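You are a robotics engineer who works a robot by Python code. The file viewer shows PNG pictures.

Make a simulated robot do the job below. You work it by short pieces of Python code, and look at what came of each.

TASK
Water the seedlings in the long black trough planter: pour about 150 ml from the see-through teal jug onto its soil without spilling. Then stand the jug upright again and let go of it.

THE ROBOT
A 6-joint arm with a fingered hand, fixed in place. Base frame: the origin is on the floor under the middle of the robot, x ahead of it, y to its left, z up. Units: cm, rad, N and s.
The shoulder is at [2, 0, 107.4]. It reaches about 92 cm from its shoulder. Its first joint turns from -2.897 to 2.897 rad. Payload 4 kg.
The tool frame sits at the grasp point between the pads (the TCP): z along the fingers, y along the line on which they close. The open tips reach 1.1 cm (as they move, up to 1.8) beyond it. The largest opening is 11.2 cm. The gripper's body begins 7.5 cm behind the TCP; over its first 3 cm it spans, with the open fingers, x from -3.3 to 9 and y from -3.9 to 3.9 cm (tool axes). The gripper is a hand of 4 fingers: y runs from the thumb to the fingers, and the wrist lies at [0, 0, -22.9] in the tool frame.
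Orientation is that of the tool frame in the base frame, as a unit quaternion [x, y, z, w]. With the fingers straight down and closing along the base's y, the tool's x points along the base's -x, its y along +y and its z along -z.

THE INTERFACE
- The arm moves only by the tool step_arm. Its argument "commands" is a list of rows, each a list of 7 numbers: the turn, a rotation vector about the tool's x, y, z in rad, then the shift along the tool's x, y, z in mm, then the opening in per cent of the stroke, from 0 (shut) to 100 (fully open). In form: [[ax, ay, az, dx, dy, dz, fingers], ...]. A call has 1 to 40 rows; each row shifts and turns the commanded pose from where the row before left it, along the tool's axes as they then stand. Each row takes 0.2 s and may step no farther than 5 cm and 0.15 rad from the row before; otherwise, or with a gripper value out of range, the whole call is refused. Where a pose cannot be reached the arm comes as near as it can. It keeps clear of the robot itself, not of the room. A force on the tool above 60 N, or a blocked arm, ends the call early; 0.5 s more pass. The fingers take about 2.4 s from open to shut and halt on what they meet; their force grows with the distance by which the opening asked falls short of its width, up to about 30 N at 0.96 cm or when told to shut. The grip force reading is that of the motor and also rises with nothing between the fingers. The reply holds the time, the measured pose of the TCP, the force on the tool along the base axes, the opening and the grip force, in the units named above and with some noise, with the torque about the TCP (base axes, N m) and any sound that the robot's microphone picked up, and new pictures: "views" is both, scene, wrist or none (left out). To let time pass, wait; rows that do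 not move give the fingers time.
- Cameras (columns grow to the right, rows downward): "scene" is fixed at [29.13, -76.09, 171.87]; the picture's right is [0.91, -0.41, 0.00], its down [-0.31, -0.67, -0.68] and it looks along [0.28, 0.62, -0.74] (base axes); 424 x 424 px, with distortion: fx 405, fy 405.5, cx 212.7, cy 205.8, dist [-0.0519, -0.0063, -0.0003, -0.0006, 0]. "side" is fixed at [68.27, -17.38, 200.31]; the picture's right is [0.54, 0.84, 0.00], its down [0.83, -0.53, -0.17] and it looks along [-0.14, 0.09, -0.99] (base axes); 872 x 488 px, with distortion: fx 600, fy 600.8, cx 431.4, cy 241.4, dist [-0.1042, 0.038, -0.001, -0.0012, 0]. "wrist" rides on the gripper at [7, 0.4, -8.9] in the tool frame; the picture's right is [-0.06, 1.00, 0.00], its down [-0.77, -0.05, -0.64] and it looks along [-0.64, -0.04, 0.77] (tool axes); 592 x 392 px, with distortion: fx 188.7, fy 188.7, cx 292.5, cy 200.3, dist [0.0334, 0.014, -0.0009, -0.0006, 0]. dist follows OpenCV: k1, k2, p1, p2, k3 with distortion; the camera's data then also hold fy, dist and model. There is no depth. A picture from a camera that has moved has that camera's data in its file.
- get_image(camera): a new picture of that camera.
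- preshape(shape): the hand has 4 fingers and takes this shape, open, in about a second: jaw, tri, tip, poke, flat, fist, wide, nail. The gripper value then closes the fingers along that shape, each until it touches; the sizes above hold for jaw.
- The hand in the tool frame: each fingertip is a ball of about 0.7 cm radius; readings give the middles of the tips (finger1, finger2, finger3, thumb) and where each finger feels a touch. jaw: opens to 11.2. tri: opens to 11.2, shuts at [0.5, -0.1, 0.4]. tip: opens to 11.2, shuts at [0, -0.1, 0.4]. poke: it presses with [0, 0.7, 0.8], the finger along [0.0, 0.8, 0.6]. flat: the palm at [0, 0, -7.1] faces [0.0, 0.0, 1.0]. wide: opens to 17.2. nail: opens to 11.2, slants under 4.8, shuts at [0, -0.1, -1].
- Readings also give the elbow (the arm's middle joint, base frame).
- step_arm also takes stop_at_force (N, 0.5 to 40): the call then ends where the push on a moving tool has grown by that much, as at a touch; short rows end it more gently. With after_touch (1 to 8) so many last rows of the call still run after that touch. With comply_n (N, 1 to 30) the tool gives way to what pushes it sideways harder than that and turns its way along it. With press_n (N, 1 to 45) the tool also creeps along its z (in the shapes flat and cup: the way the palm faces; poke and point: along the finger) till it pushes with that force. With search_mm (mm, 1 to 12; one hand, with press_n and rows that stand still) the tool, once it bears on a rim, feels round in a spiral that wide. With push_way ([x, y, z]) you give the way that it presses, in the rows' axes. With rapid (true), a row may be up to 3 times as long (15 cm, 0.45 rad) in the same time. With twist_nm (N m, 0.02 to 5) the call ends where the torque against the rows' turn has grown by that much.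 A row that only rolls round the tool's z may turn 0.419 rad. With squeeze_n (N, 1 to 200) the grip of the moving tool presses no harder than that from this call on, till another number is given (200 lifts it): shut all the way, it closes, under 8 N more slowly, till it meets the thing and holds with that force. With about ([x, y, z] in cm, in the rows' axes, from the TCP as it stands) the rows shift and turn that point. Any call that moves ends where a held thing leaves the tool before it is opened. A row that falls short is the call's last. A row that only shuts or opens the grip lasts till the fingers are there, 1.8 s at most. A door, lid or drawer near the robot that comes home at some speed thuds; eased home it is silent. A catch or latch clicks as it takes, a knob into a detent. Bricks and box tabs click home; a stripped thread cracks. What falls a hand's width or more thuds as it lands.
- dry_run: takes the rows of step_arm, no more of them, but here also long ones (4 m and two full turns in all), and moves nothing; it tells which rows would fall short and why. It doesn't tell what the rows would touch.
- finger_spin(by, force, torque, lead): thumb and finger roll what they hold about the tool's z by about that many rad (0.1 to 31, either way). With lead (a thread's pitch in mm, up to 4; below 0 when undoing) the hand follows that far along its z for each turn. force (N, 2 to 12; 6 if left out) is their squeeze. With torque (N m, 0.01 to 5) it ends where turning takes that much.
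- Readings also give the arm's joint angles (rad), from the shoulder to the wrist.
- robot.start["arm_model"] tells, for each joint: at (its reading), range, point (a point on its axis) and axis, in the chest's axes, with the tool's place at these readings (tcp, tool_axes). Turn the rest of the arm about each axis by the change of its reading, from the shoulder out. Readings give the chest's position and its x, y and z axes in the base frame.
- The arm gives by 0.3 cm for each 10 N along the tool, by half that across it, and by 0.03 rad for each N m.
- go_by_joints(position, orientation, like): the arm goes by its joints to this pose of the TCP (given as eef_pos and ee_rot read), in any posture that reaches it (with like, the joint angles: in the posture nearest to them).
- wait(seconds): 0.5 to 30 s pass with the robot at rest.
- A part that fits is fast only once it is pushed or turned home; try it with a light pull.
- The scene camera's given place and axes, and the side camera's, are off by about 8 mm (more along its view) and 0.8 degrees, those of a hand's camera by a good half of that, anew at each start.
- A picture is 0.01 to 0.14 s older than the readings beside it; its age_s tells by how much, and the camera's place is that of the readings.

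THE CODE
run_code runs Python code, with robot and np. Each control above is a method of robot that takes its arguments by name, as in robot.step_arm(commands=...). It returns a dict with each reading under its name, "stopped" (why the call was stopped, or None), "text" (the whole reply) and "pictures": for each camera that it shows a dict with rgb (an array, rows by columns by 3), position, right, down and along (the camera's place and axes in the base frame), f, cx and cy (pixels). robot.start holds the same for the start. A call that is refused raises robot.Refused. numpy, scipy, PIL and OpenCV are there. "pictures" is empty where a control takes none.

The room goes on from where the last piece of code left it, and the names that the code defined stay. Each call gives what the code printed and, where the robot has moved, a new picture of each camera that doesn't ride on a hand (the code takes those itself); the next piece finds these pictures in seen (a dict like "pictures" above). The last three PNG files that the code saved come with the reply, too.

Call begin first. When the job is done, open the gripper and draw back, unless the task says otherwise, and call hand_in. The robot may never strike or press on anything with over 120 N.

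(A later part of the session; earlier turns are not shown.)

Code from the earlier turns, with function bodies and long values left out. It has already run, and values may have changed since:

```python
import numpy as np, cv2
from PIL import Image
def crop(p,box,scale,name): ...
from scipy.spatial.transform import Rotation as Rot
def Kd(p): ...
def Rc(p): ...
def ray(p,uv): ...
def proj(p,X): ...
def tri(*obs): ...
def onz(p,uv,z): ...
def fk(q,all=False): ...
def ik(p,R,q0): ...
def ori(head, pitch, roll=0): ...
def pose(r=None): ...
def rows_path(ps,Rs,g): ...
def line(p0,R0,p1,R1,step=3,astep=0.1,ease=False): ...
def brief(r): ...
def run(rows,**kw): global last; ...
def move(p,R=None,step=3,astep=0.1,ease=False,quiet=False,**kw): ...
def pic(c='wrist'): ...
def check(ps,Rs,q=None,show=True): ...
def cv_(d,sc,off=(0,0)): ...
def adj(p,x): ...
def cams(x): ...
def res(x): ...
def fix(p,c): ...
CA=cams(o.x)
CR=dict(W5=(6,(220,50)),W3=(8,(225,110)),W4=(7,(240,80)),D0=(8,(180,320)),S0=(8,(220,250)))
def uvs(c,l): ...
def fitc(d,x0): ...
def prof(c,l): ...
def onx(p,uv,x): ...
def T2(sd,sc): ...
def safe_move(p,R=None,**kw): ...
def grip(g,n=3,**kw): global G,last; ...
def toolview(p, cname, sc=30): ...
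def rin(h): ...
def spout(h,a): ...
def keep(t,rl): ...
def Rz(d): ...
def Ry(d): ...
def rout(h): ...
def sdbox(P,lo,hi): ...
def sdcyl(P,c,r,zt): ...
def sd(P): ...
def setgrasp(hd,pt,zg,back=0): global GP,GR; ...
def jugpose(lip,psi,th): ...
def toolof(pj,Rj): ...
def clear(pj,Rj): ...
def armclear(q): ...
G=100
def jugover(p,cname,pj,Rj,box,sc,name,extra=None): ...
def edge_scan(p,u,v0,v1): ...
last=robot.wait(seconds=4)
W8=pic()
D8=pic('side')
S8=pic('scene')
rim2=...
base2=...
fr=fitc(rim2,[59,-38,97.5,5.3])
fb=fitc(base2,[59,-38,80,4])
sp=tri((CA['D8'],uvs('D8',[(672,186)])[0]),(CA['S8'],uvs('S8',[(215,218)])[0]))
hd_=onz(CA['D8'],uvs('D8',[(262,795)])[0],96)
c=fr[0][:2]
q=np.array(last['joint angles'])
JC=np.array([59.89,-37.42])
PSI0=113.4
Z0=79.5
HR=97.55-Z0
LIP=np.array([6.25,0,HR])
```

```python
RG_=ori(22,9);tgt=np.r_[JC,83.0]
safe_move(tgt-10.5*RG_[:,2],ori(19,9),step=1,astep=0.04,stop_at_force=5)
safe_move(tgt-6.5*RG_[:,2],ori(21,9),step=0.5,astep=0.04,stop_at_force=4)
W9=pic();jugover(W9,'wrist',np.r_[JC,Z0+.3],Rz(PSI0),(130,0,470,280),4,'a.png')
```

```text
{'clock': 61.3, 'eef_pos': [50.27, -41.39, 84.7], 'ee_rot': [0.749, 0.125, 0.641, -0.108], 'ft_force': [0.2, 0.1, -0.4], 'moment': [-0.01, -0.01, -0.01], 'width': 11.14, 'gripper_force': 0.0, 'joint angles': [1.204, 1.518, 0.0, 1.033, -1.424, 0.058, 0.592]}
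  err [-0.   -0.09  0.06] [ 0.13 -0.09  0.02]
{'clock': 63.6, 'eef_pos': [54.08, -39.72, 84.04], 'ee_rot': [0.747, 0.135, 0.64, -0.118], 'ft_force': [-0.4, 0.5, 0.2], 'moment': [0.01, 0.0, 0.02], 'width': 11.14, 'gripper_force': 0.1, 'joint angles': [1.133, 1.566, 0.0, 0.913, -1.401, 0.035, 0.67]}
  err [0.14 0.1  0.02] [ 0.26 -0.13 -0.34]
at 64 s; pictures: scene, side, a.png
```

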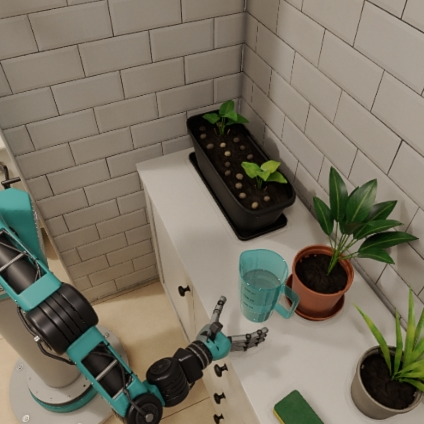

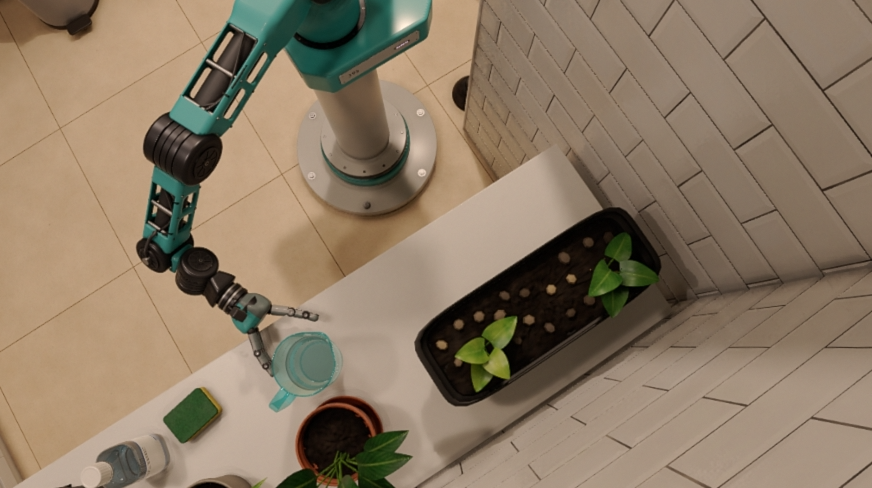

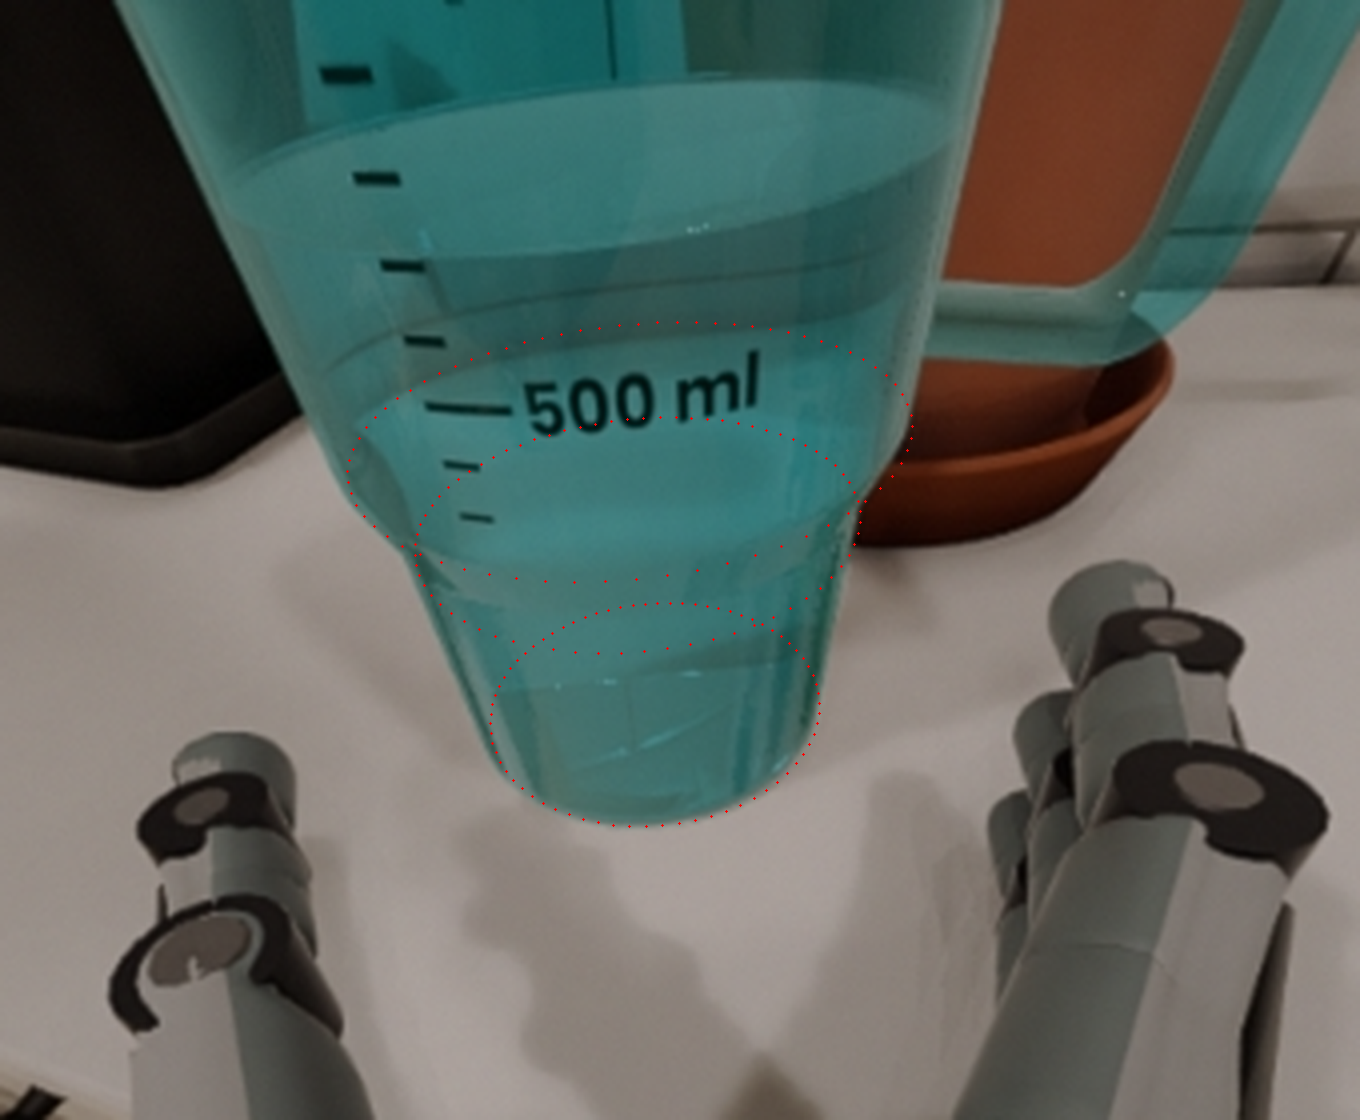

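```python
safe_move(tgt-3*RG_[:,2],RG_,step=0.5,astep=0.03,stop_at_force=3)
if not last['stopped']: safe_move(tgt,RG_,step=0.4,astep=0.03,stop_at_force=3)
last=robot.wait(seconds=6);print(last['text'])
W10=pic();jugover(W10,'wrist',np.r_[JC,Z0+.3],Rz(PSI0),(0,0,592,392),2,'a.png')
crop(pic('side'),(240,300,390,420),8,'b.png');crop(pic('scene'),(205,235,325,355),8,'c.png')
```

```text
{'clock': 65.5, 'eef_pos': [57.08, -38.53, 83.42], 'ee_rot': [0.747, 0.148, 0.636, -0.125], 'ft_force': [-0.3, 0.3, -0.4], 'moment': [0.0, -0.02, -0.01], 'width': 11.14, 'gripper_force': 0.1, 'joint angles': [1.075, 1.618, 0.0, 0.77, -1.381, 0.031, 0.759]}
  err [-0.06 -0.   -0.05] [-0.15  0.15  0.34]
{'clock': 67.6, 'eef_pos': [59.84, -37.44, 82.97], 'ee_rot': [0.748, 0.146, 0.636, -0.123], 'ft_force': [0.7, 0.4, 0.1], 'moment': [-0.03, -0.04, -0.03], 'width': 11.14, 'gripper_force': 0.2, 'joint angles': [1.023, 1.644, 0.0, 0.705, -1.339, -0.002, 0.806]}
  err [-0.05 -0.02 -0.03] [-0.19  0.22  0.01]
clock: 73.6
eef_pos: [59.85, -37.44, 82.98]
ee_rot: [0.748, 0.146, 0.636, -0.123]
ft_force: [0.3, 0.1, -0.6]
mean force: [0.02, -0.01, -0.06]
moment: [-0.03, 0.0, -0.01]
width: 11.14
gripper_force: 0.0
shape: jaw
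fingertips: [[1.89, 6.28, 0.44], [0.05, 6.28, 0.36], [-1.91, 6.23, 0.36], [-0.04, -6.43, 0.34]]
joint angles: [1.023, 1.642, 0.0, 0.703, -1.339, -0.002, 0.806]
elbow: [22.1, -32.79, 100.81]
chest position: [0.1, 0.0, 107.44]
chest axes: [[1.0, 0.0, 0.0], [0.0, 1.0, 0.0], [0.0, 0.0, 1.0]]
Traceback (most recent call last):
  File "code24", line 5, in <module>
    W10=pic();jugover(W10,'wrist',np.r_[JC,Z0+.3],Rz(PSI0),(0,0,592,392),2,'a.png')
              ~~~~~~~^^^^^^^^^^^^^^^^^^^^^^^^^^^^^^^^^^^^^^^^^^^^^^^^^^^^^^^^^^^^^^
  File "code17", line 14, in jugover
    for u in (proj(c,X)+.5-box[:2])*sc: cv2.circle(im,(int(u[0]),int(u[1])),1,(255,0,0),-1)
                                        ~~~~~~~~~~^^^^^^^^^^^^^^^^^^^^^^^^^^^^^^^^^^^^^^^^^
cv2.error: OpenCV(4.12.0) :-1: error: (-5:Bad argument) in function 'circle'
> Overload resolution failed:
>  - Can't parse 'center'. Sequence item with index 0 has a wrong type
>  - Can't parse 'center'. Sequence item with index 0 has a wrong type
at 74 s; pictures: scene, side
```

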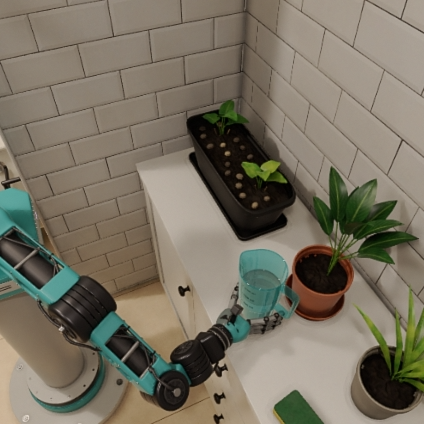

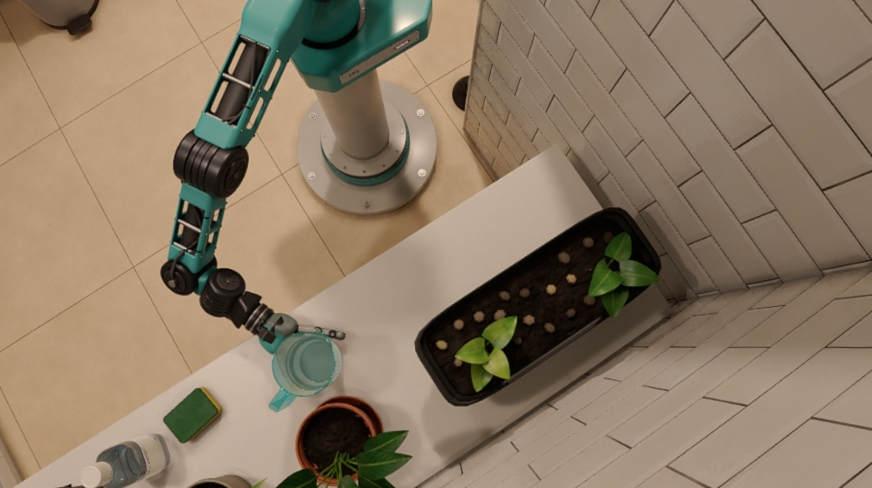

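```python
def jugover(p,cname,pj,Rj,box,sc,name=None,extra=None):
    c=fix(p,cname);im=np.array(Image.fromarray(p['rgb']).crop(box).resize(((box[2]-box[0])*sc,(box[3]-box[1])*sc),Image.LANCZOS))
    a=np.linspace(-np.pi,np.pi,73)
    def draw(X,col,rad):
        Y=(X-c['position'])@Rc(c).T;X=X[(Y[:,2]>0)&(np.hypot(Y[:,0],Y[:,1])<1.9*Y[:,2])]
        if len(X):
            for u in (proj(c,X)+.5-box[:2])*sc: cv2.circle(im,(int(u[0]),int(u[1])),rad,col,-1)
    for h in(0.3,5.1,6.8,HR):
        r_=rout(max(h-.3,0))+spout(h,a);draw(np.c_[r_*np.cos(a),r_*np.sin(a),np.full(73,h)]@Rj.T+pj,(255,0,0),1)
    if extra is not None: draw(np.atleast_2d(extra),(255,255,0),2)
    if name: Image.fromarray(im).save(name)
    return im
jugover(W10,'wrist',np.r_[JC,Z0],Rz(PSI0),(0,0,592,392),2,'a.png')
last=robot.step_arm(commands=[[0,0,0,0,0,0,g] for g in(94,88,84,80,77,74,71,68,65)]);print(last['text'])
grip(0,4);print(last['text'])
W11=pic();jugover(W11,'wrist',np.r_[JC,Z0],Rz(PSI0),(0,0,592,392),2,'b.png')
jugover(pic('scene'),'scene',np.r_[JC,Z0],Rz(PSI0),(205,235,325,355),8,'c.png');
```

```text
clock: 76.9
eef_pos: [59.87, -37.42, 82.95]
ee_rot: [0.748, 0.145, 0.636, -0.122]
ft_force: [0.6, 0.7, 0.4]
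mean force: [0.28, 0.37, 0.12]
moment: [-0.02, -0.03, 0.0]
width: 7.87
gripper_force: 22.0
shape: jaw
fingertips: [[1.88, 4.73, 0.5], [-0.04, 4.65, 0.47], [-1.84, 4.52, 0.46], [-0.02, -4.41, 0.4]]
touch: [[1.89, 4.32, 0.26], [0.0, 4.14, 0.37], [-1.93, 4.28, 0.44], [-0.01, -4.05, -0.26]]
joint angles: [1.021, 1.644, 0.0, 0.703, -1.339, -0.002, 0.806]
elbow: [22.1, -32.79, 100.81]
joints allow a turn about the tool's z of: [2.094, -3.84]
chest position: [0.1, 0.0, 107.44]
chest axes: [[1.0, 0.0, 0.0], [0.0, 1.0, 0.0], [0.0, 0.0, 1.0]]
clock: 77.9
eef_pos: [59.87, -37.41, 82.94]
ee_rot: [0.748, 0.146, 0.636, -0.123]
ft_force: [1.0, 1.3, 0.2]
mean force: [0.73, 0.93, 0.03]
moment: [-0.01, -0.05, 0.0]
width: 7.78
gripper_force: 29.6
shape: jaw
fingertips: [[1.88, 4.73, 0.5], [-0.04, 4.65, 0.47], [-1.84, 4.52, 0.46], [-0.02, -4.41, 0.4]]
touch: [[1.97, 4.32, 0.33], [0.04, 4.23, 0.39], [-1.96, 4.25, 0.41], [-0.04, -4.02, -0.31]]
joint angles: [1.021, 1.644, 0.0, 0.703, -1.339, -0.002, 0.806]
elbow: [22.1, -32.79, 100.81]
joints allow a turn about the tool's z of: [2.094, -3.84]
chest position: [0.1, 0.0, 107.44]
chest axes: [[1.0, 0.0, 0.0], [0.0, 1.0, 0.0], [0.0, 0.0, 1.0]]
at 78 s; pictures: scene, side, a.png, b.png, c.png
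```

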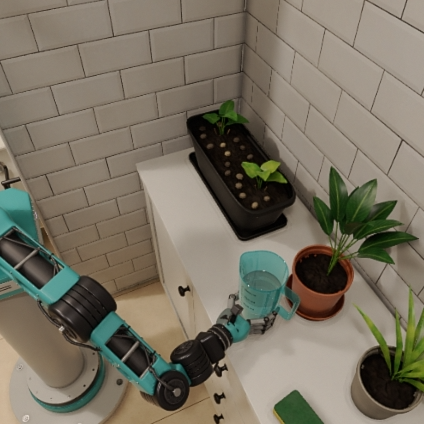

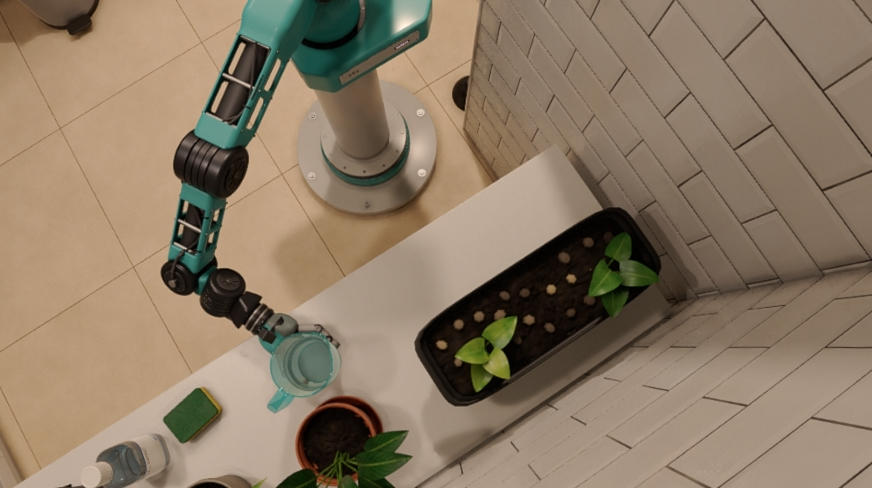

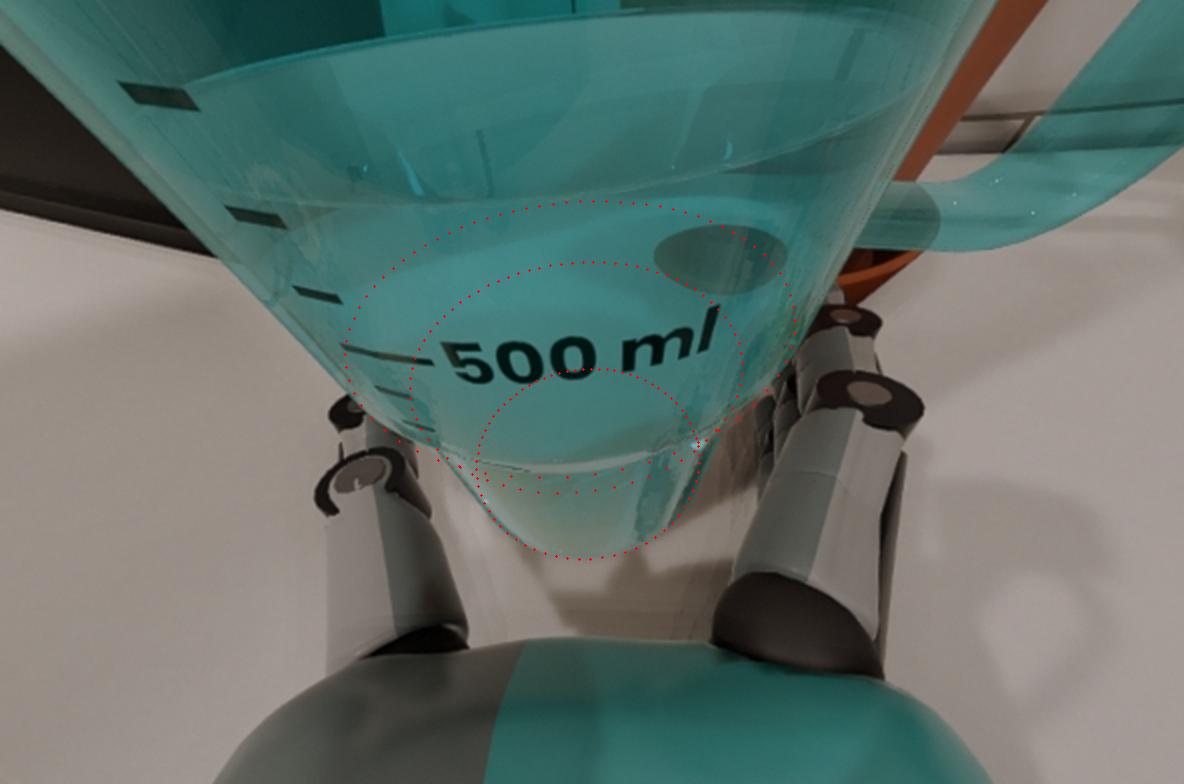

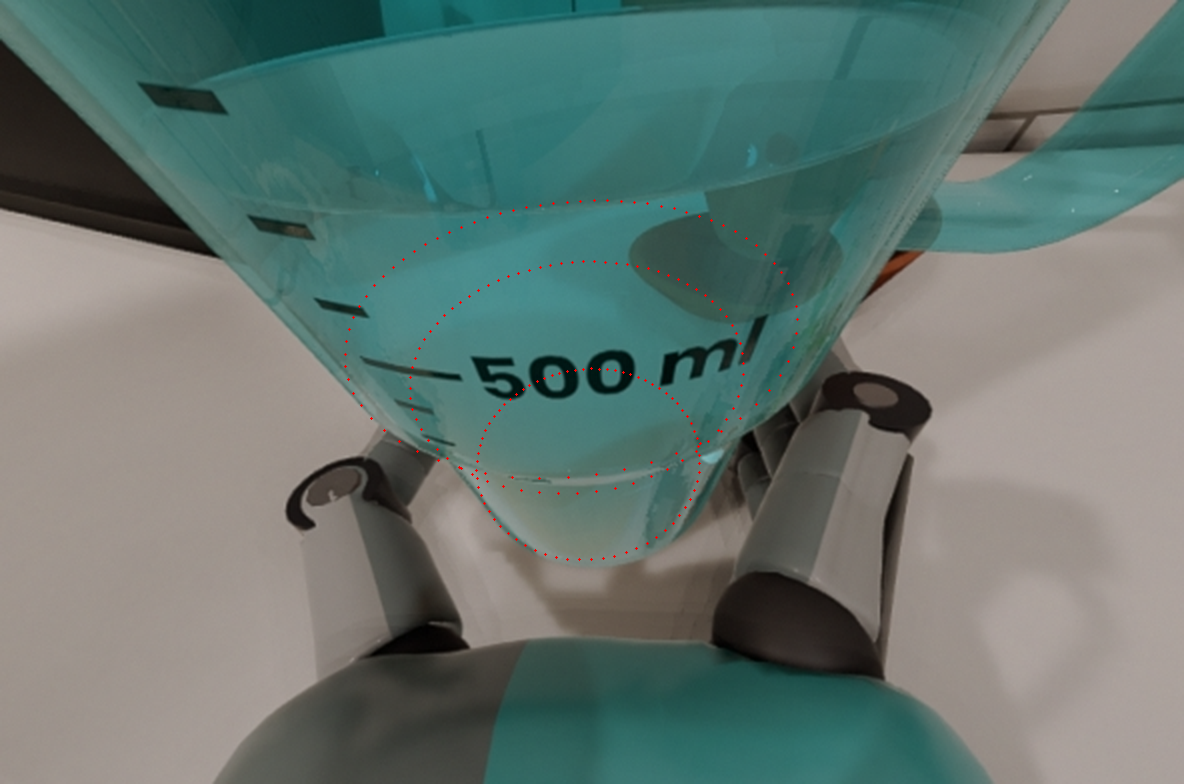

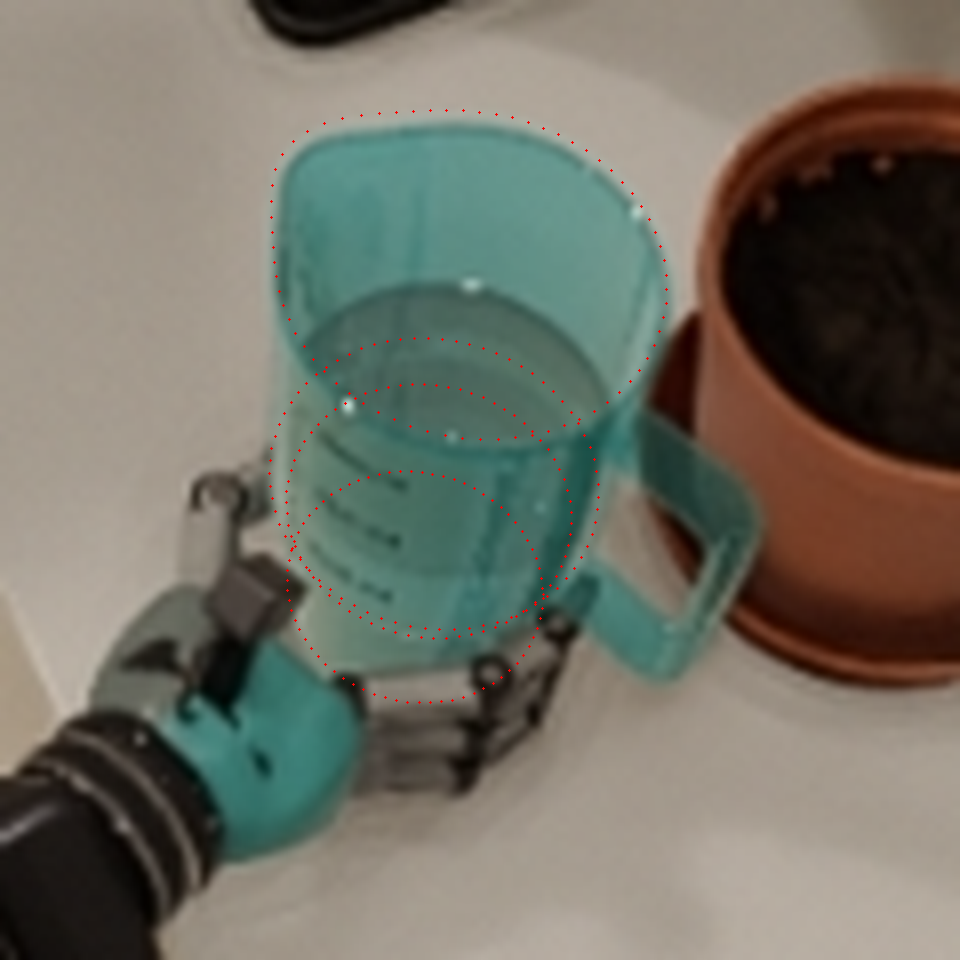

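```python
PG,RGR=pose()
safe_move(PG+[0,0,3],RGR,step=0.4,ease=True)
last=robot.wait(seconds=10);print(last['text'])
W12=pic();crop(W12,(0,0,592,392),2,'a.png')
S12=pic('scene');D12=pic('side')
jugover(S12,'scene',np.r_[JC+[0,-.3],Z0+3],Rz(PSI0),(205,225,325,345),8,'b.png');jugover(D12,'side',np.r_[JC+[0,-.3],Z0+3],Rz(PSI0),(240,305,390,425),8,'c.png');
```

```text
{'clock': 80.5, 'eef_pos': [59.84, -37.45, 86.0], 'ee_rot': [0.748, 0.144, 0.636, -0.122], 'ft_force': [0.9, 0.5, -7.4], 'moment': [0.03, -0.03, -0.02], 'width': 7.78, 'gripper_force': 30.4, 'joint angles': [1.021, 1.552, 0.0, 0.824, -1.339, -0.009, 0.78]}
  err [-0.03 -0.04  0.06] [ 0.06  0.01 -0.24]
clock: 90.5
eef_pos: [59.83, -37.45, 85.98]
ee_rot: [0.748, 0.144, 0.636, -0.122]
ft_force: [0.2, 0.4, -7.1]
mean force: [-0.06, 0.09, -6.69]
moment: [0.03, -0.04, -0.01]
width: 7.78
gripper_force: 30.2
shape: jaw
fingertips: [[1.88, 4.73, 0.5], [-0.04, 4.65, 0.47], [-1.84, 4.52, 0.46], [-0.02, -4.41, 0.4]]
touch: [[1.84, 4.29, 0.28], [-0.01, 4.3, 0.3], [-1.91, 4.15, 0.39], [0.01, -4.09, -0.32]]
joint angles: [1.021, 1.552, 0.0, 0.824, -1.339, -0.009, 0.78]
elbow: [22.36, -33.16, 104.6]
chest position: [0.11, -0.01, 107.44]
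chest axes: [[1.0, 0.0, -0.0001], [0.0, 1.0, 0.0001], [0.0001, -0.0001, 1.0]]
at 91 s; pictures: scene, side, a.png, b.png, c.png
```

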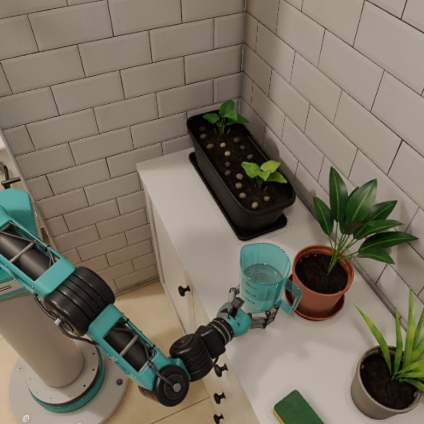

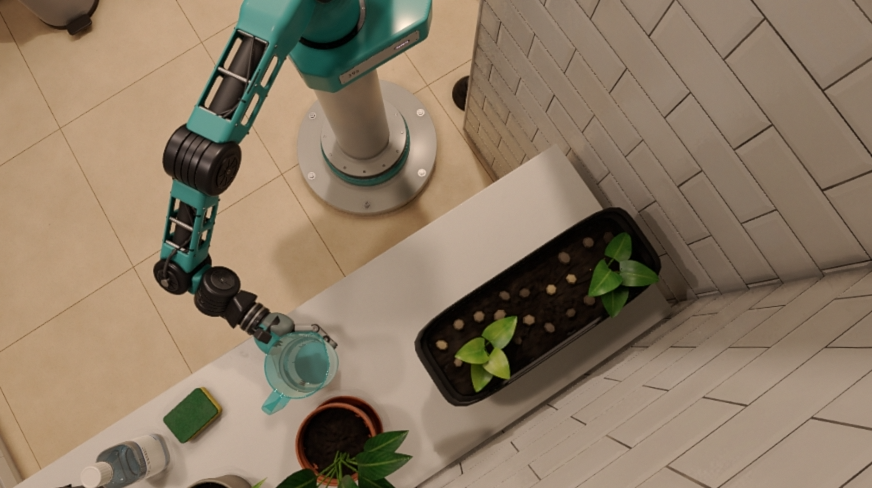

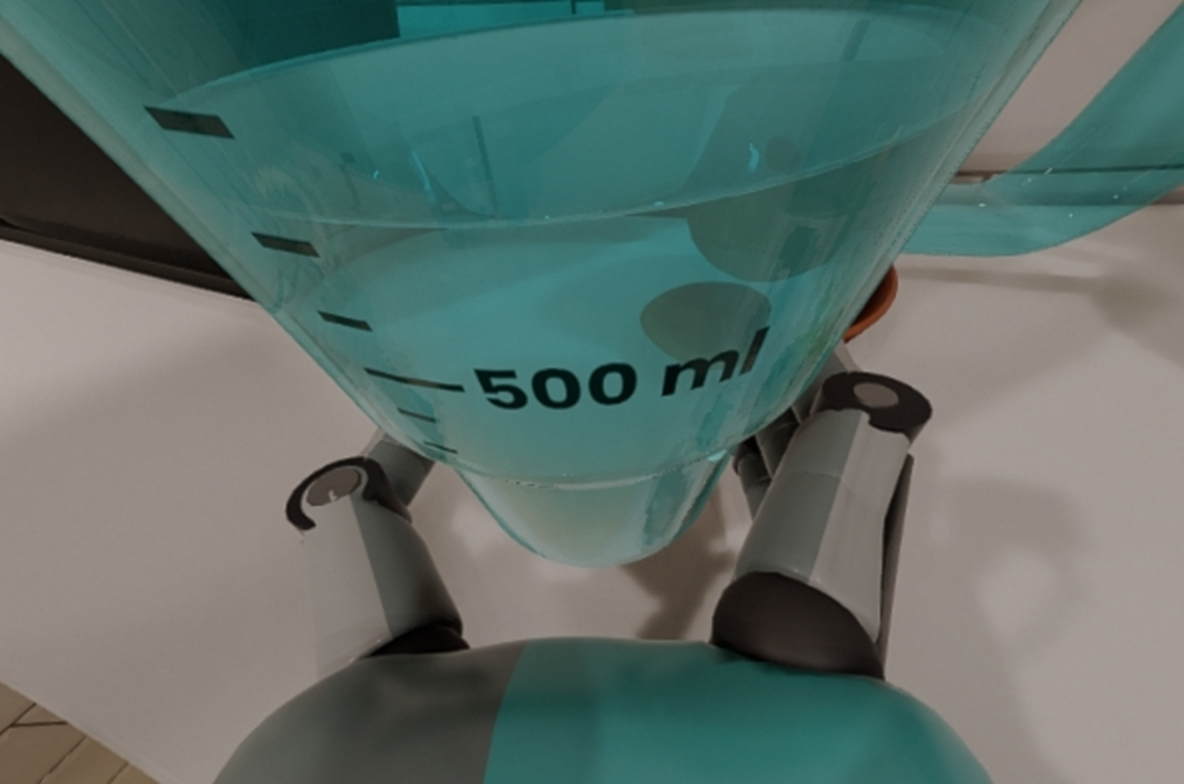

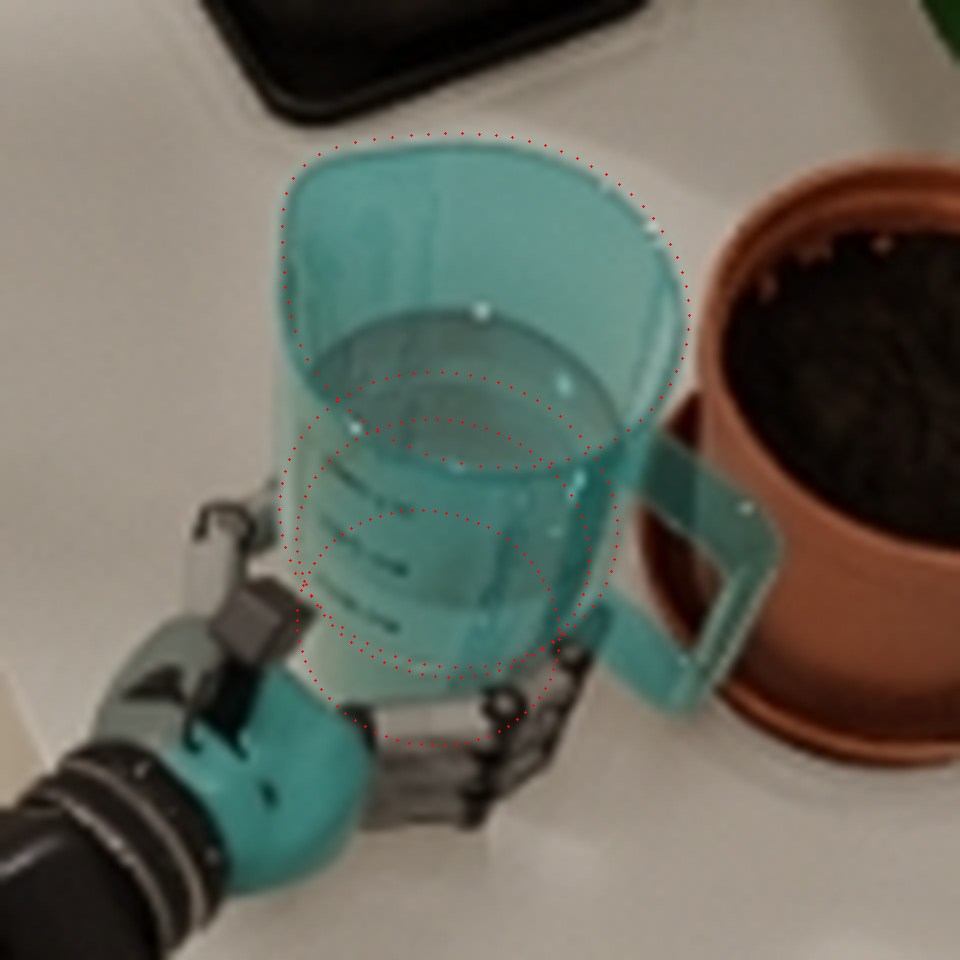

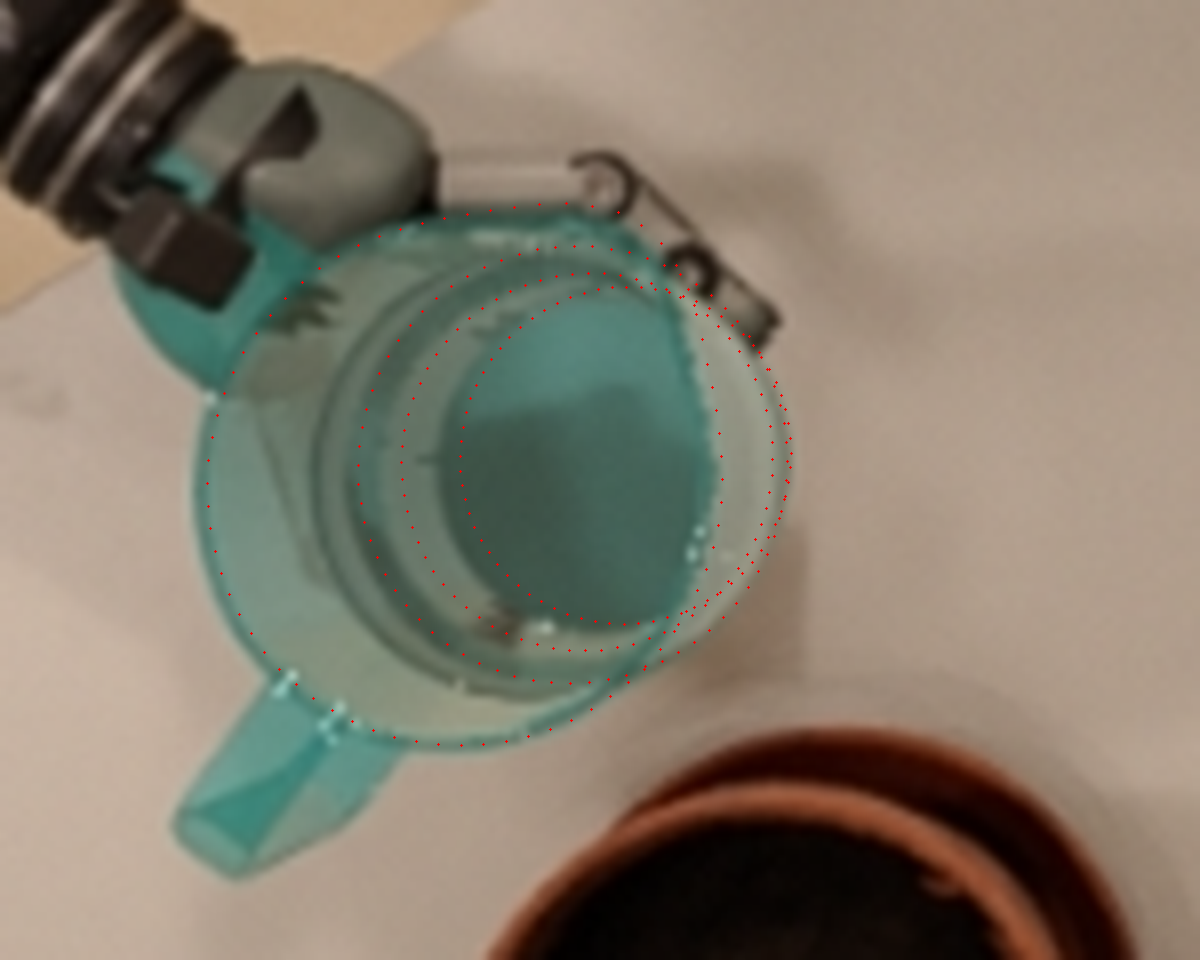

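```python
p,R=pose();pj=np.array([59.8,-37.7,82.45]);Rj=Rot.from_euler('x',0.8,degrees=True).as_matrix()@Rz(PSI0)
GP=Rj.T@(p-pj);GR=Rj.T@R;print(GP,GR)
def jugnow():
    p,R=pose();Rj=R@GR.T;return p-Rj@GP,Rj
def jstate():
    pj,Rj=jugnow();ax=Rj[:,2];return dict(lip=pj+Rj@LIP,tilt=round(np.degrees(np.arccos(ax[2])),2),head=round(np.degrees(np.arctan2(-Rj[0,1],Rj[1,1])),1),side=round(np.degrees(np.arcsin(Rj[2,1])),2))
from scipy.interpolate import PchipInterpolator
def jpath(way,n,ease=True):
    # way rows: lip x,y,z, psi, theta
    way=np.array(way,float);d=np.r_[0,np.cumsum(np.linalg.norm(np.diff(way,axis=0)*[1,1,1,.3,.3],axis=1))];d/=d[-1]
    ts=np.linspace(0,1,n+1)
    if ease: ts=(1-np.cos(np.pi*ts))/2
    return PchipInterpolator(d,way)(ts)
def jcheck(W,q=None):
    JP=[jugpose(w[:3],w[3],w[4]) for w in W];TP=[toolof(*j) for j in JP]
    Q,e=check([t[0] for t in TP],[t[1] for t in TP],q)
    C=[clear(*j) for j in JP]
    print('  jug',np.min([c[0] for c in C],0),'hand',np.min([c[1] for c in C],0),'arm',np.min([armclear(q) for q in Q],0))
    return Q,e
def jrun(W,**kw):
    TP=[toolof(*jugpose(w[:3],w[3],w[4])) for w in W];TP[0]=pose()
    run(rows_path([t[0] for t in TP],[t[1] for t in TP],G),**kw);brief(last);print(jstate())
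def jw():
    s_=jstate();pj,Rj=jugnow();return np.r_[s_['lip'],s_['head'],np.degrees(np.arcsin(-Rj[2,0]))]
print(jstate(),jw())
def up(x,y,zb,psi): return [x+6.25*np.cos(np.radians(psi)),y+6.25*np.sin(np.radians(psi)),zb+HR,psi,0]
Wa=jpath([jw(),up(58,-34,90,105),up(56,-22,97,80),up(56,-12,98.5,55)],40)
Q,e=jcheck(Wa);print(Q[::5])
Wb=jpath([Wa[-1],[65.5,-4,113,50,22],[70,0,108.5,50,42]],25)
Q,e=jcheck(Wb,Q[-1]);print(Q[::5])
Wc=jpath([Wb[-1],[71.8,1.5,106.3,50,50],[71.8,1.5,104,50,62]],20)
Q,e=jcheck(Wc,Q[-1]);print(Q[::5])
```

```text
[ 0.26 -0.15  3.53] [[ 0.01 -1.   -0.03]
 [-0.17  0.03 -0.99]
 [ 0.99  0.01 -0.17]]
{'lip': array([ 57.32, -32.22, 100.58]), 'tilt': np.float64(0.8), 'head': np.float64(113.4), 'side': np.float64(-0.32)} [ 57.32 -32.22 100.58 113.4   -0.73]
maxerr 2.47 qmin [ 0.2   0.79  0.    0.84 -1.47 -1.98  0.06] qmax [ 1.02  1.54  0.    2.39 -0.92 -0.01  0.77] maxstep 0.5564757212795619
  jug [ 5.53  9.25 22.68  2.9  33.38] hand [ 7.39  8.52 20.34  3.54 18.85] arm [23.81 28.28 29.78  7.79 20.  ]
[[ 1.02  1.54  0.    0.84 -1.33 -0.01  0.77]
 [ 1.02  1.47  0.    0.98 -1.32 -0.04  0.71]
 [ 1.01  1.31  0.    1.29 -1.29 -0.13  0.57]
 [ 0.97  1.13  0.    1.65 -1.25 -0.32  0.43]
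 [ 0.87  0.97  0.    2.03 -1.24 -0.66  0.31]
 [ 0.67  0.88  0.    2.29 -1.26 -1.11  0.25]
 [ 0.44  0.91  0.    2.39 -1.47 -1.56  0.09]
 [ 0.26  0.93  0.    2.38 -1.47 -1.88  0.14]
 [ 0.2   0.94  0.    2.36 -1.47 -1.98  0.15]]
maxerr 7.45 qmin [ 0.19  0.94  0.    2.19 -1.47 -2.01 -0.62] qmax [ 0.22  1.02  0.    2.36 -1.47 -1.98  0.15] maxstep 0.04897407226286643
  jug [ 3.42  3.36 11.96 17.09 25.99] hand [ 2.54  4.19 16.06 17.3  14.59] arm [19.53 24.48 26.61 17.06 19.93]
[[ 0.2   0.94  0.    2.36 -1.47 -1.98  0.15]
 [ 0.2   0.96  0.    2.34 -1.47 -2.01  0.08]
 [ 0.22  0.98  0.    2.3  -1.47 -2.01 -0.11]
 [ 0.22  1.    0.    2.25 -1.47 -2.01 -0.35]
 [ 0.21  1.01  0.    2.21 -1.47 -2.01 -0.54]
 [ 0.2   1.02  0.    2.19 -1.47 -2.01 -0.62]]
maxerr 8.29 qmin [ 0.19  1.02  0.    2.14 -1.47 -2.01 -0.99] qmax [ 0.2   1.04  0.    2.19 -1.47 -2.01 -0.62] maxstep 0.03003318447592518
  jug [ 2.73  1.9   7.96 16.87 23.84] hand [ 1.76  3.29 13.11 16.56 13.47] arm [18.41 23.39 25.61 16.06 20.54]
[[ 0.2   1.02  0.    2.19 -1.47 -2.01 -0.62]
 [ 0.19  1.03  0.    2.17 -1.47 -2.01 -0.66]
 [ 0.19  1.04  0.    2.14 -1.47 -2.01 -0.77]
 [ 0.2   1.03  0.    2.14 -1.47 -2.01 -0.92]
 [ 0.2   1.03  0.    2.14 -1.47 -2.01 -0.99]]
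at 91 s; pictures: none, as the robot has not moved
```

```python
print(tri((CA['W4'],(113,20.5)),(CA['W2'],(288.5,246)),(CA['D0'],(408,431))))
print(tri((CA['W2'],(287,292)),(CA['D0'],(412,457)),(CA['S0'],(332,167))))
print(tri((CA['W2'],(242,315)),(CA['D0'],(352,478)),(CA['W3'],(335,280))))
def sd(P): return np.c_[sdbox(P,[64.6,-20,0],[82,24.6,94.3]),sdcyl(P,(76,-9.5),6.8,100),sdcyl(P,(76.5,15.5),7,101.5),sdbox(P,[48,-120,0],[90,28,79.5]),27-P[:,1],sdcyl(P,(78,-38),12,125)]
def upc(x,y,zb,psi,th=0):
    Rj=Rz(psi)@Ry(th);return [*(np.array([x,y,zb])+Rj@LIP),psi,th]
for name,way in dict(
  A=[jw(),upc(59,-34,92,112),upc(61,-22,103,108),upc(66,-10,106,98),upc(66,-8,106,75),upc(62,-7,104,52)],
  B=[jw(),upc(59,-34,92,112),upc(60,-22,106,108),upc(65,-8,112,95),upc(65,-6,112,75),upc(61,-7,108,52)]).items():
    Wa=jpath(way,60);Q,e=jcheck(Wa);print(name);print(Q[::6])
    Wb=jpath([Wa[-1],[68,-1,117,50,22],[71,0.7,109,50,42]],25)
    Q,e=jcheck(Wb,Q[-1]);print(Q[::5])
    Wc=jpath([Wb[-1],[71.8,1.5,106.3,50,50],[71.8,1.5,104,50,62]],20)
    Q,e=jcheck(Wc,Q[-1]);print(Q[::5])
```

```text
(array([ 78.14, -27.87, 103.4 ]), array([0.1 , 0.04, 0.07]))
(array([ 80.61, -28.29, 112.14]), array([0.24, 0.03, 0.22]))
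(array([ 78.39, -37.45, 110.31]), array([6.35, 0.36, 6.53]))
maxerr 0.0 qmin [-0.34  0.59  0.    0.84 -1.33 -0.89  0.56] qmax [ 1.02  1.54  0.    2.04  1.17 -0.01  2.59] maxstep 0.2493560177071572
  jug [ 7.13  5.14 15.42  2.9  28.49  0.9 ] hand [ 9.    7.55 13.96  3.54 12.94  3.12] arm [20.   22.43 21.37  7.79  7.1  21.68]
A
[[ 1.02  1.54  0.    0.84 -1.33 -0.01  0.77]
 [ 1.02  1.49  0.    0.93 -1.33 -0.02  0.74]
 [ 1.01  1.35  0.    1.14 -1.32 -0.05  0.66]
 [ 0.99  1.18  0.    1.39 -1.3  -0.1   0.59]
 [ 0.91  0.98  0.    1.65 -1.25 -0.2   0.56]
 [ 0.78  0.81  0.    1.86 -1.16 -0.37  0.59]
 [ 0.53  0.68  0.    1.97 -0.92 -0.62  0.76]
 [ 0.24  0.6   0.    2.03 -0.31 -0.86  1.29]
 [-0.16  0.64  0.    2.02  0.78 -0.73  2.24]
 [-0.3   0.73  0.    1.99  1.1  -0.5   2.52]
 [-0.34  0.76  0.    1.97  1.17 -0.41  2.59]]
maxerr 0.0 qmin [-0.34  0.76  0.    1.89  1.17 -0.41  2.03] qmax [-0.31  0.96  0.    1.98  1.34 -0.37  2.59] maxstep 0.03587353105067281
  jug [ 3.31  2.88 11.46 17.59 25.29 15.46] hand [ 3.    3.31 14.13 17.8  12.94 17.61] arm [14.63 21.01 18.3  19.1   7.1  36.47]
[[-0.34  0.76  0.    1.97  1.17 -0.41  2.59]
 [-0.33  0.77  0.    1.98  1.2  -0.4   2.52]
 [-0.33  0.81  0.    1.97  1.25 -0.38  2.36]
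 [-0.32  0.87  0.    1.95  1.29 -0.37  2.19]
 [-0.31  0.93  0.    1.91  1.32 -0.37  2.07]
 [-0.31  0.96  0.    1.89  1.34 -0.37  2.03]]
maxerr 0.0 qmin [-0.32  0.96  0.    1.85  1.34 -0.37  1.72] qmax [-0.31  1.    0.    1.89  1.4  -0.36  2.03] maxstep 0.024118083443476657
  jug [ 2.75  1.9   7.96 16.92 23.84 15.13] hand [ 1.7   3.2  13.11 16.5  13.46 17.61] arm [13.69 20.64 17.6  17.87  6.93 36.45]
[[-0.31  0.96  0.    1.89  1.34 -0.37  2.03]
 [-0.32  0.98  0.    1.87  1.34 -0.36  1.99]
 [-0.32  1.    0.    1.86  1.37 -0.36  1.9 ]
 [-0.32  1.    0.    1.86  1.39 -0.36  1.78]
 [-0.32  1.    0.    1.86  1.4  -0.36  1.72]]
maxerr 0.0 qmin [-0.34  0.44  0.    0.84 -1.33 -0.75  0.58] qmax [ 1.02  1.54  0.    2.04  1.15 -0.01  2.51] maxstep 0.22699070432850535
  jug [ 8.23  9.13 16.94  2.9  26.83  0.9 ] hand [ 9.39 11.83 16.35  3.54 12.94  3.12] arm [23.47 26.73 23.9   7.79  7.32 21.97]
B
[[ 1.02  1.54  0.    0.84 -1.33 -0.01  0.77]
 [ 1.02  1.49  0.    0.94 -1.33 -0.02  0.73]
 [ 1.01  1.34  0.    1.16 -1.32 -0.05  0.65]
 [ 0.98  1.15  0.    1.42 -1.3  -0.11  0.59]
 [ 0.91  0.93  0.    1.68 -1.25 -0.2   0.58]
 [ 0.78  0.72  0.    1.89 -1.14 -0.34  0.64]
 [ 0.52  0.53  0.    2.01 -0.84 -0.57  0.89]
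 [ 0.17  0.45  0.    2.04 -0.17 -0.74  1.42]
 [-0.21  0.51  0.    2.01  0.78 -0.58  2.17]
 [-0.32  0.62  0.    1.99  1.07 -0.42  2.43]
 [-0.34  0.65  0.    1.99  1.15 -0.37  2.51]]
maxerr 0.0 qmin [-0.34  0.65  0.    1.89  1.15 -0.38  2.03] qmax [-0.31  0.96  0.    1.99  1.34 -0.37  2.51] maxstep 0.03167848561445563
  jug [ 3.31  2.88 11.46 17.59 25.29 15.46] hand [ 3.    3.31 15.12 17.8  12.94 17.61] arm [14.63 21.01 18.3  19.1   7.32 36.47]
[[-0.34  0.65  0.    1.99  1.15 -0.37  2.51]
 [-0.34  0.69  0.    1.99  1.17 -0.37  2.48]
 [-0.33  0.77  0.    1.98  1.23 -0.37  2.38]
 [-0.32  0.86  0.    1.96  1.28 -0.38  2.24]
 [-0.31  0.93  0.    1.91  1.32 -0.37  2.09]
 [-0.31  0.96  0.    1.89  1.34 -0.37  2.03]]
maxerr 0.0 qmin [-0.32  0.96  0.    1.85  1.34 -0.37  1.72] qmax [-0.31  1.    0.    1.89  1.4  -0.36  2.03] maxstep 0.02411808344347577
  jug [ 2.75  1.9   7.96 16.92 23.84 15.13] hand [ 1.7   3.2  13.11 16.5  13.46 17.61] arm [13.69 20.64 17.6  17.87  6.93 36.45]
[[-0.31  0.96  0.    1.89  1.34 -0.37  2.03]
 [-0.32  0.98  0.    1.87  1.34 -0.36  1.99]
 [-0.32  1.    0.    1.86  1.37 -0.36  1.9 ]
 [-0.32  1.    0.    1.86  1.39 -0.36  1.78]
 [-0.32  1.    0.    1.86  1.4  -0.36  1.72]]
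at 91 s; pictures: none, as the robot has not moved
```

```python
W_=jpath([jw(),upc(58.5,-34,91,112),upc(61,-22,103,108)],36);Q,e=jcheck(W_);assert e<.2
jrun(W_)
if not last['stopped']:
    W_=jpath([jw(),upc(64,-15,105.5,103),upc(66,-10,106,96)],30);Q,e=jcheck(W_);assert e<.2
    jrun(W_)
print(last.get('touch'))
crop(pic(),(0,0,592,392),2,'a.png')
```

```text
maxerr 0.0 qmin [ 0.8   0.83  0.    0.84 -1.33 -0.34  0.53] qmax [ 1.02  1.54  0.    1.83 -1.18 -0.01  0.77] maxstep 0.04626041546484361
  jug [ 6.81  9.23 29.62  2.9  42.9   0.9 ] hand [ 8.91 11.44 28.16  3.54 42.13  3.12] arm [24.91 29.73 44.95  7.79 43.21 21.87]
{'clock': 97.8, 'eef_pos': [61.06, -21.67, 106.63], 'ee_rot': [0.754, 0.116, 0.641, -0.089], 'ft_force': [-0.8, 1.0, -6.0], 'moment': [0.01, -0.03, -0.03], 'width': 7.8, 'gripper_force': 29.7, 'joint angles': [0.799, 0.829, 0.0, 1.826, -1.183, -0.333, 0.579]}
{'lip': array([ 58.98, -16.04, 121.15]), 'tilt': np.float64(0.18), 'head': np.float64(108.4), 'side': np.float64(-0.17)}
maxerr 0.0 qmin [ 0.38  0.63  0.    1.83 -1.18 -0.77  0.58] qmax [ 0.8   0.82  0.    2.01 -0.64 -0.33  1.  ] maxstep 0.03290646382145346
  jug [ 8.81  5.86 17.18 23.6  30.73  3.08] hand [11.52  7.78 16.05 24.27 30.01  5.39] arm [22.31 22.88 31.39 26.1  30.48 21.75]
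{'clock': 103.9, 'eef_pos': [66.16, -10.0, 109.5], 'ee_rot': [0.763, 0.032, 0.645, -0.021], 'ft_force': [0.0, 0.2, -6.8], 'moment': [0.0, 0.0, 0.02], 'width': 7.8, 'gripper_force': 29.8, 'joint angles': [0.38, 0.632, 0.0, 2.009, -0.648, -0.77, 0.995]}
{'lip': array([ 65.41,  -4.12, 124.05]), 'tilt': np.float64(0.26), 'head': np.float64(96.0), 'side': np.float64(0.04)}
[[1.88, 4.35, 0.35], [0.02, 4.35, 0.28], [-1.93, 4.34, 0.32], [0.01, -4.02, -0.43]]
at 104 s; pictures: scene, side, a.png
```

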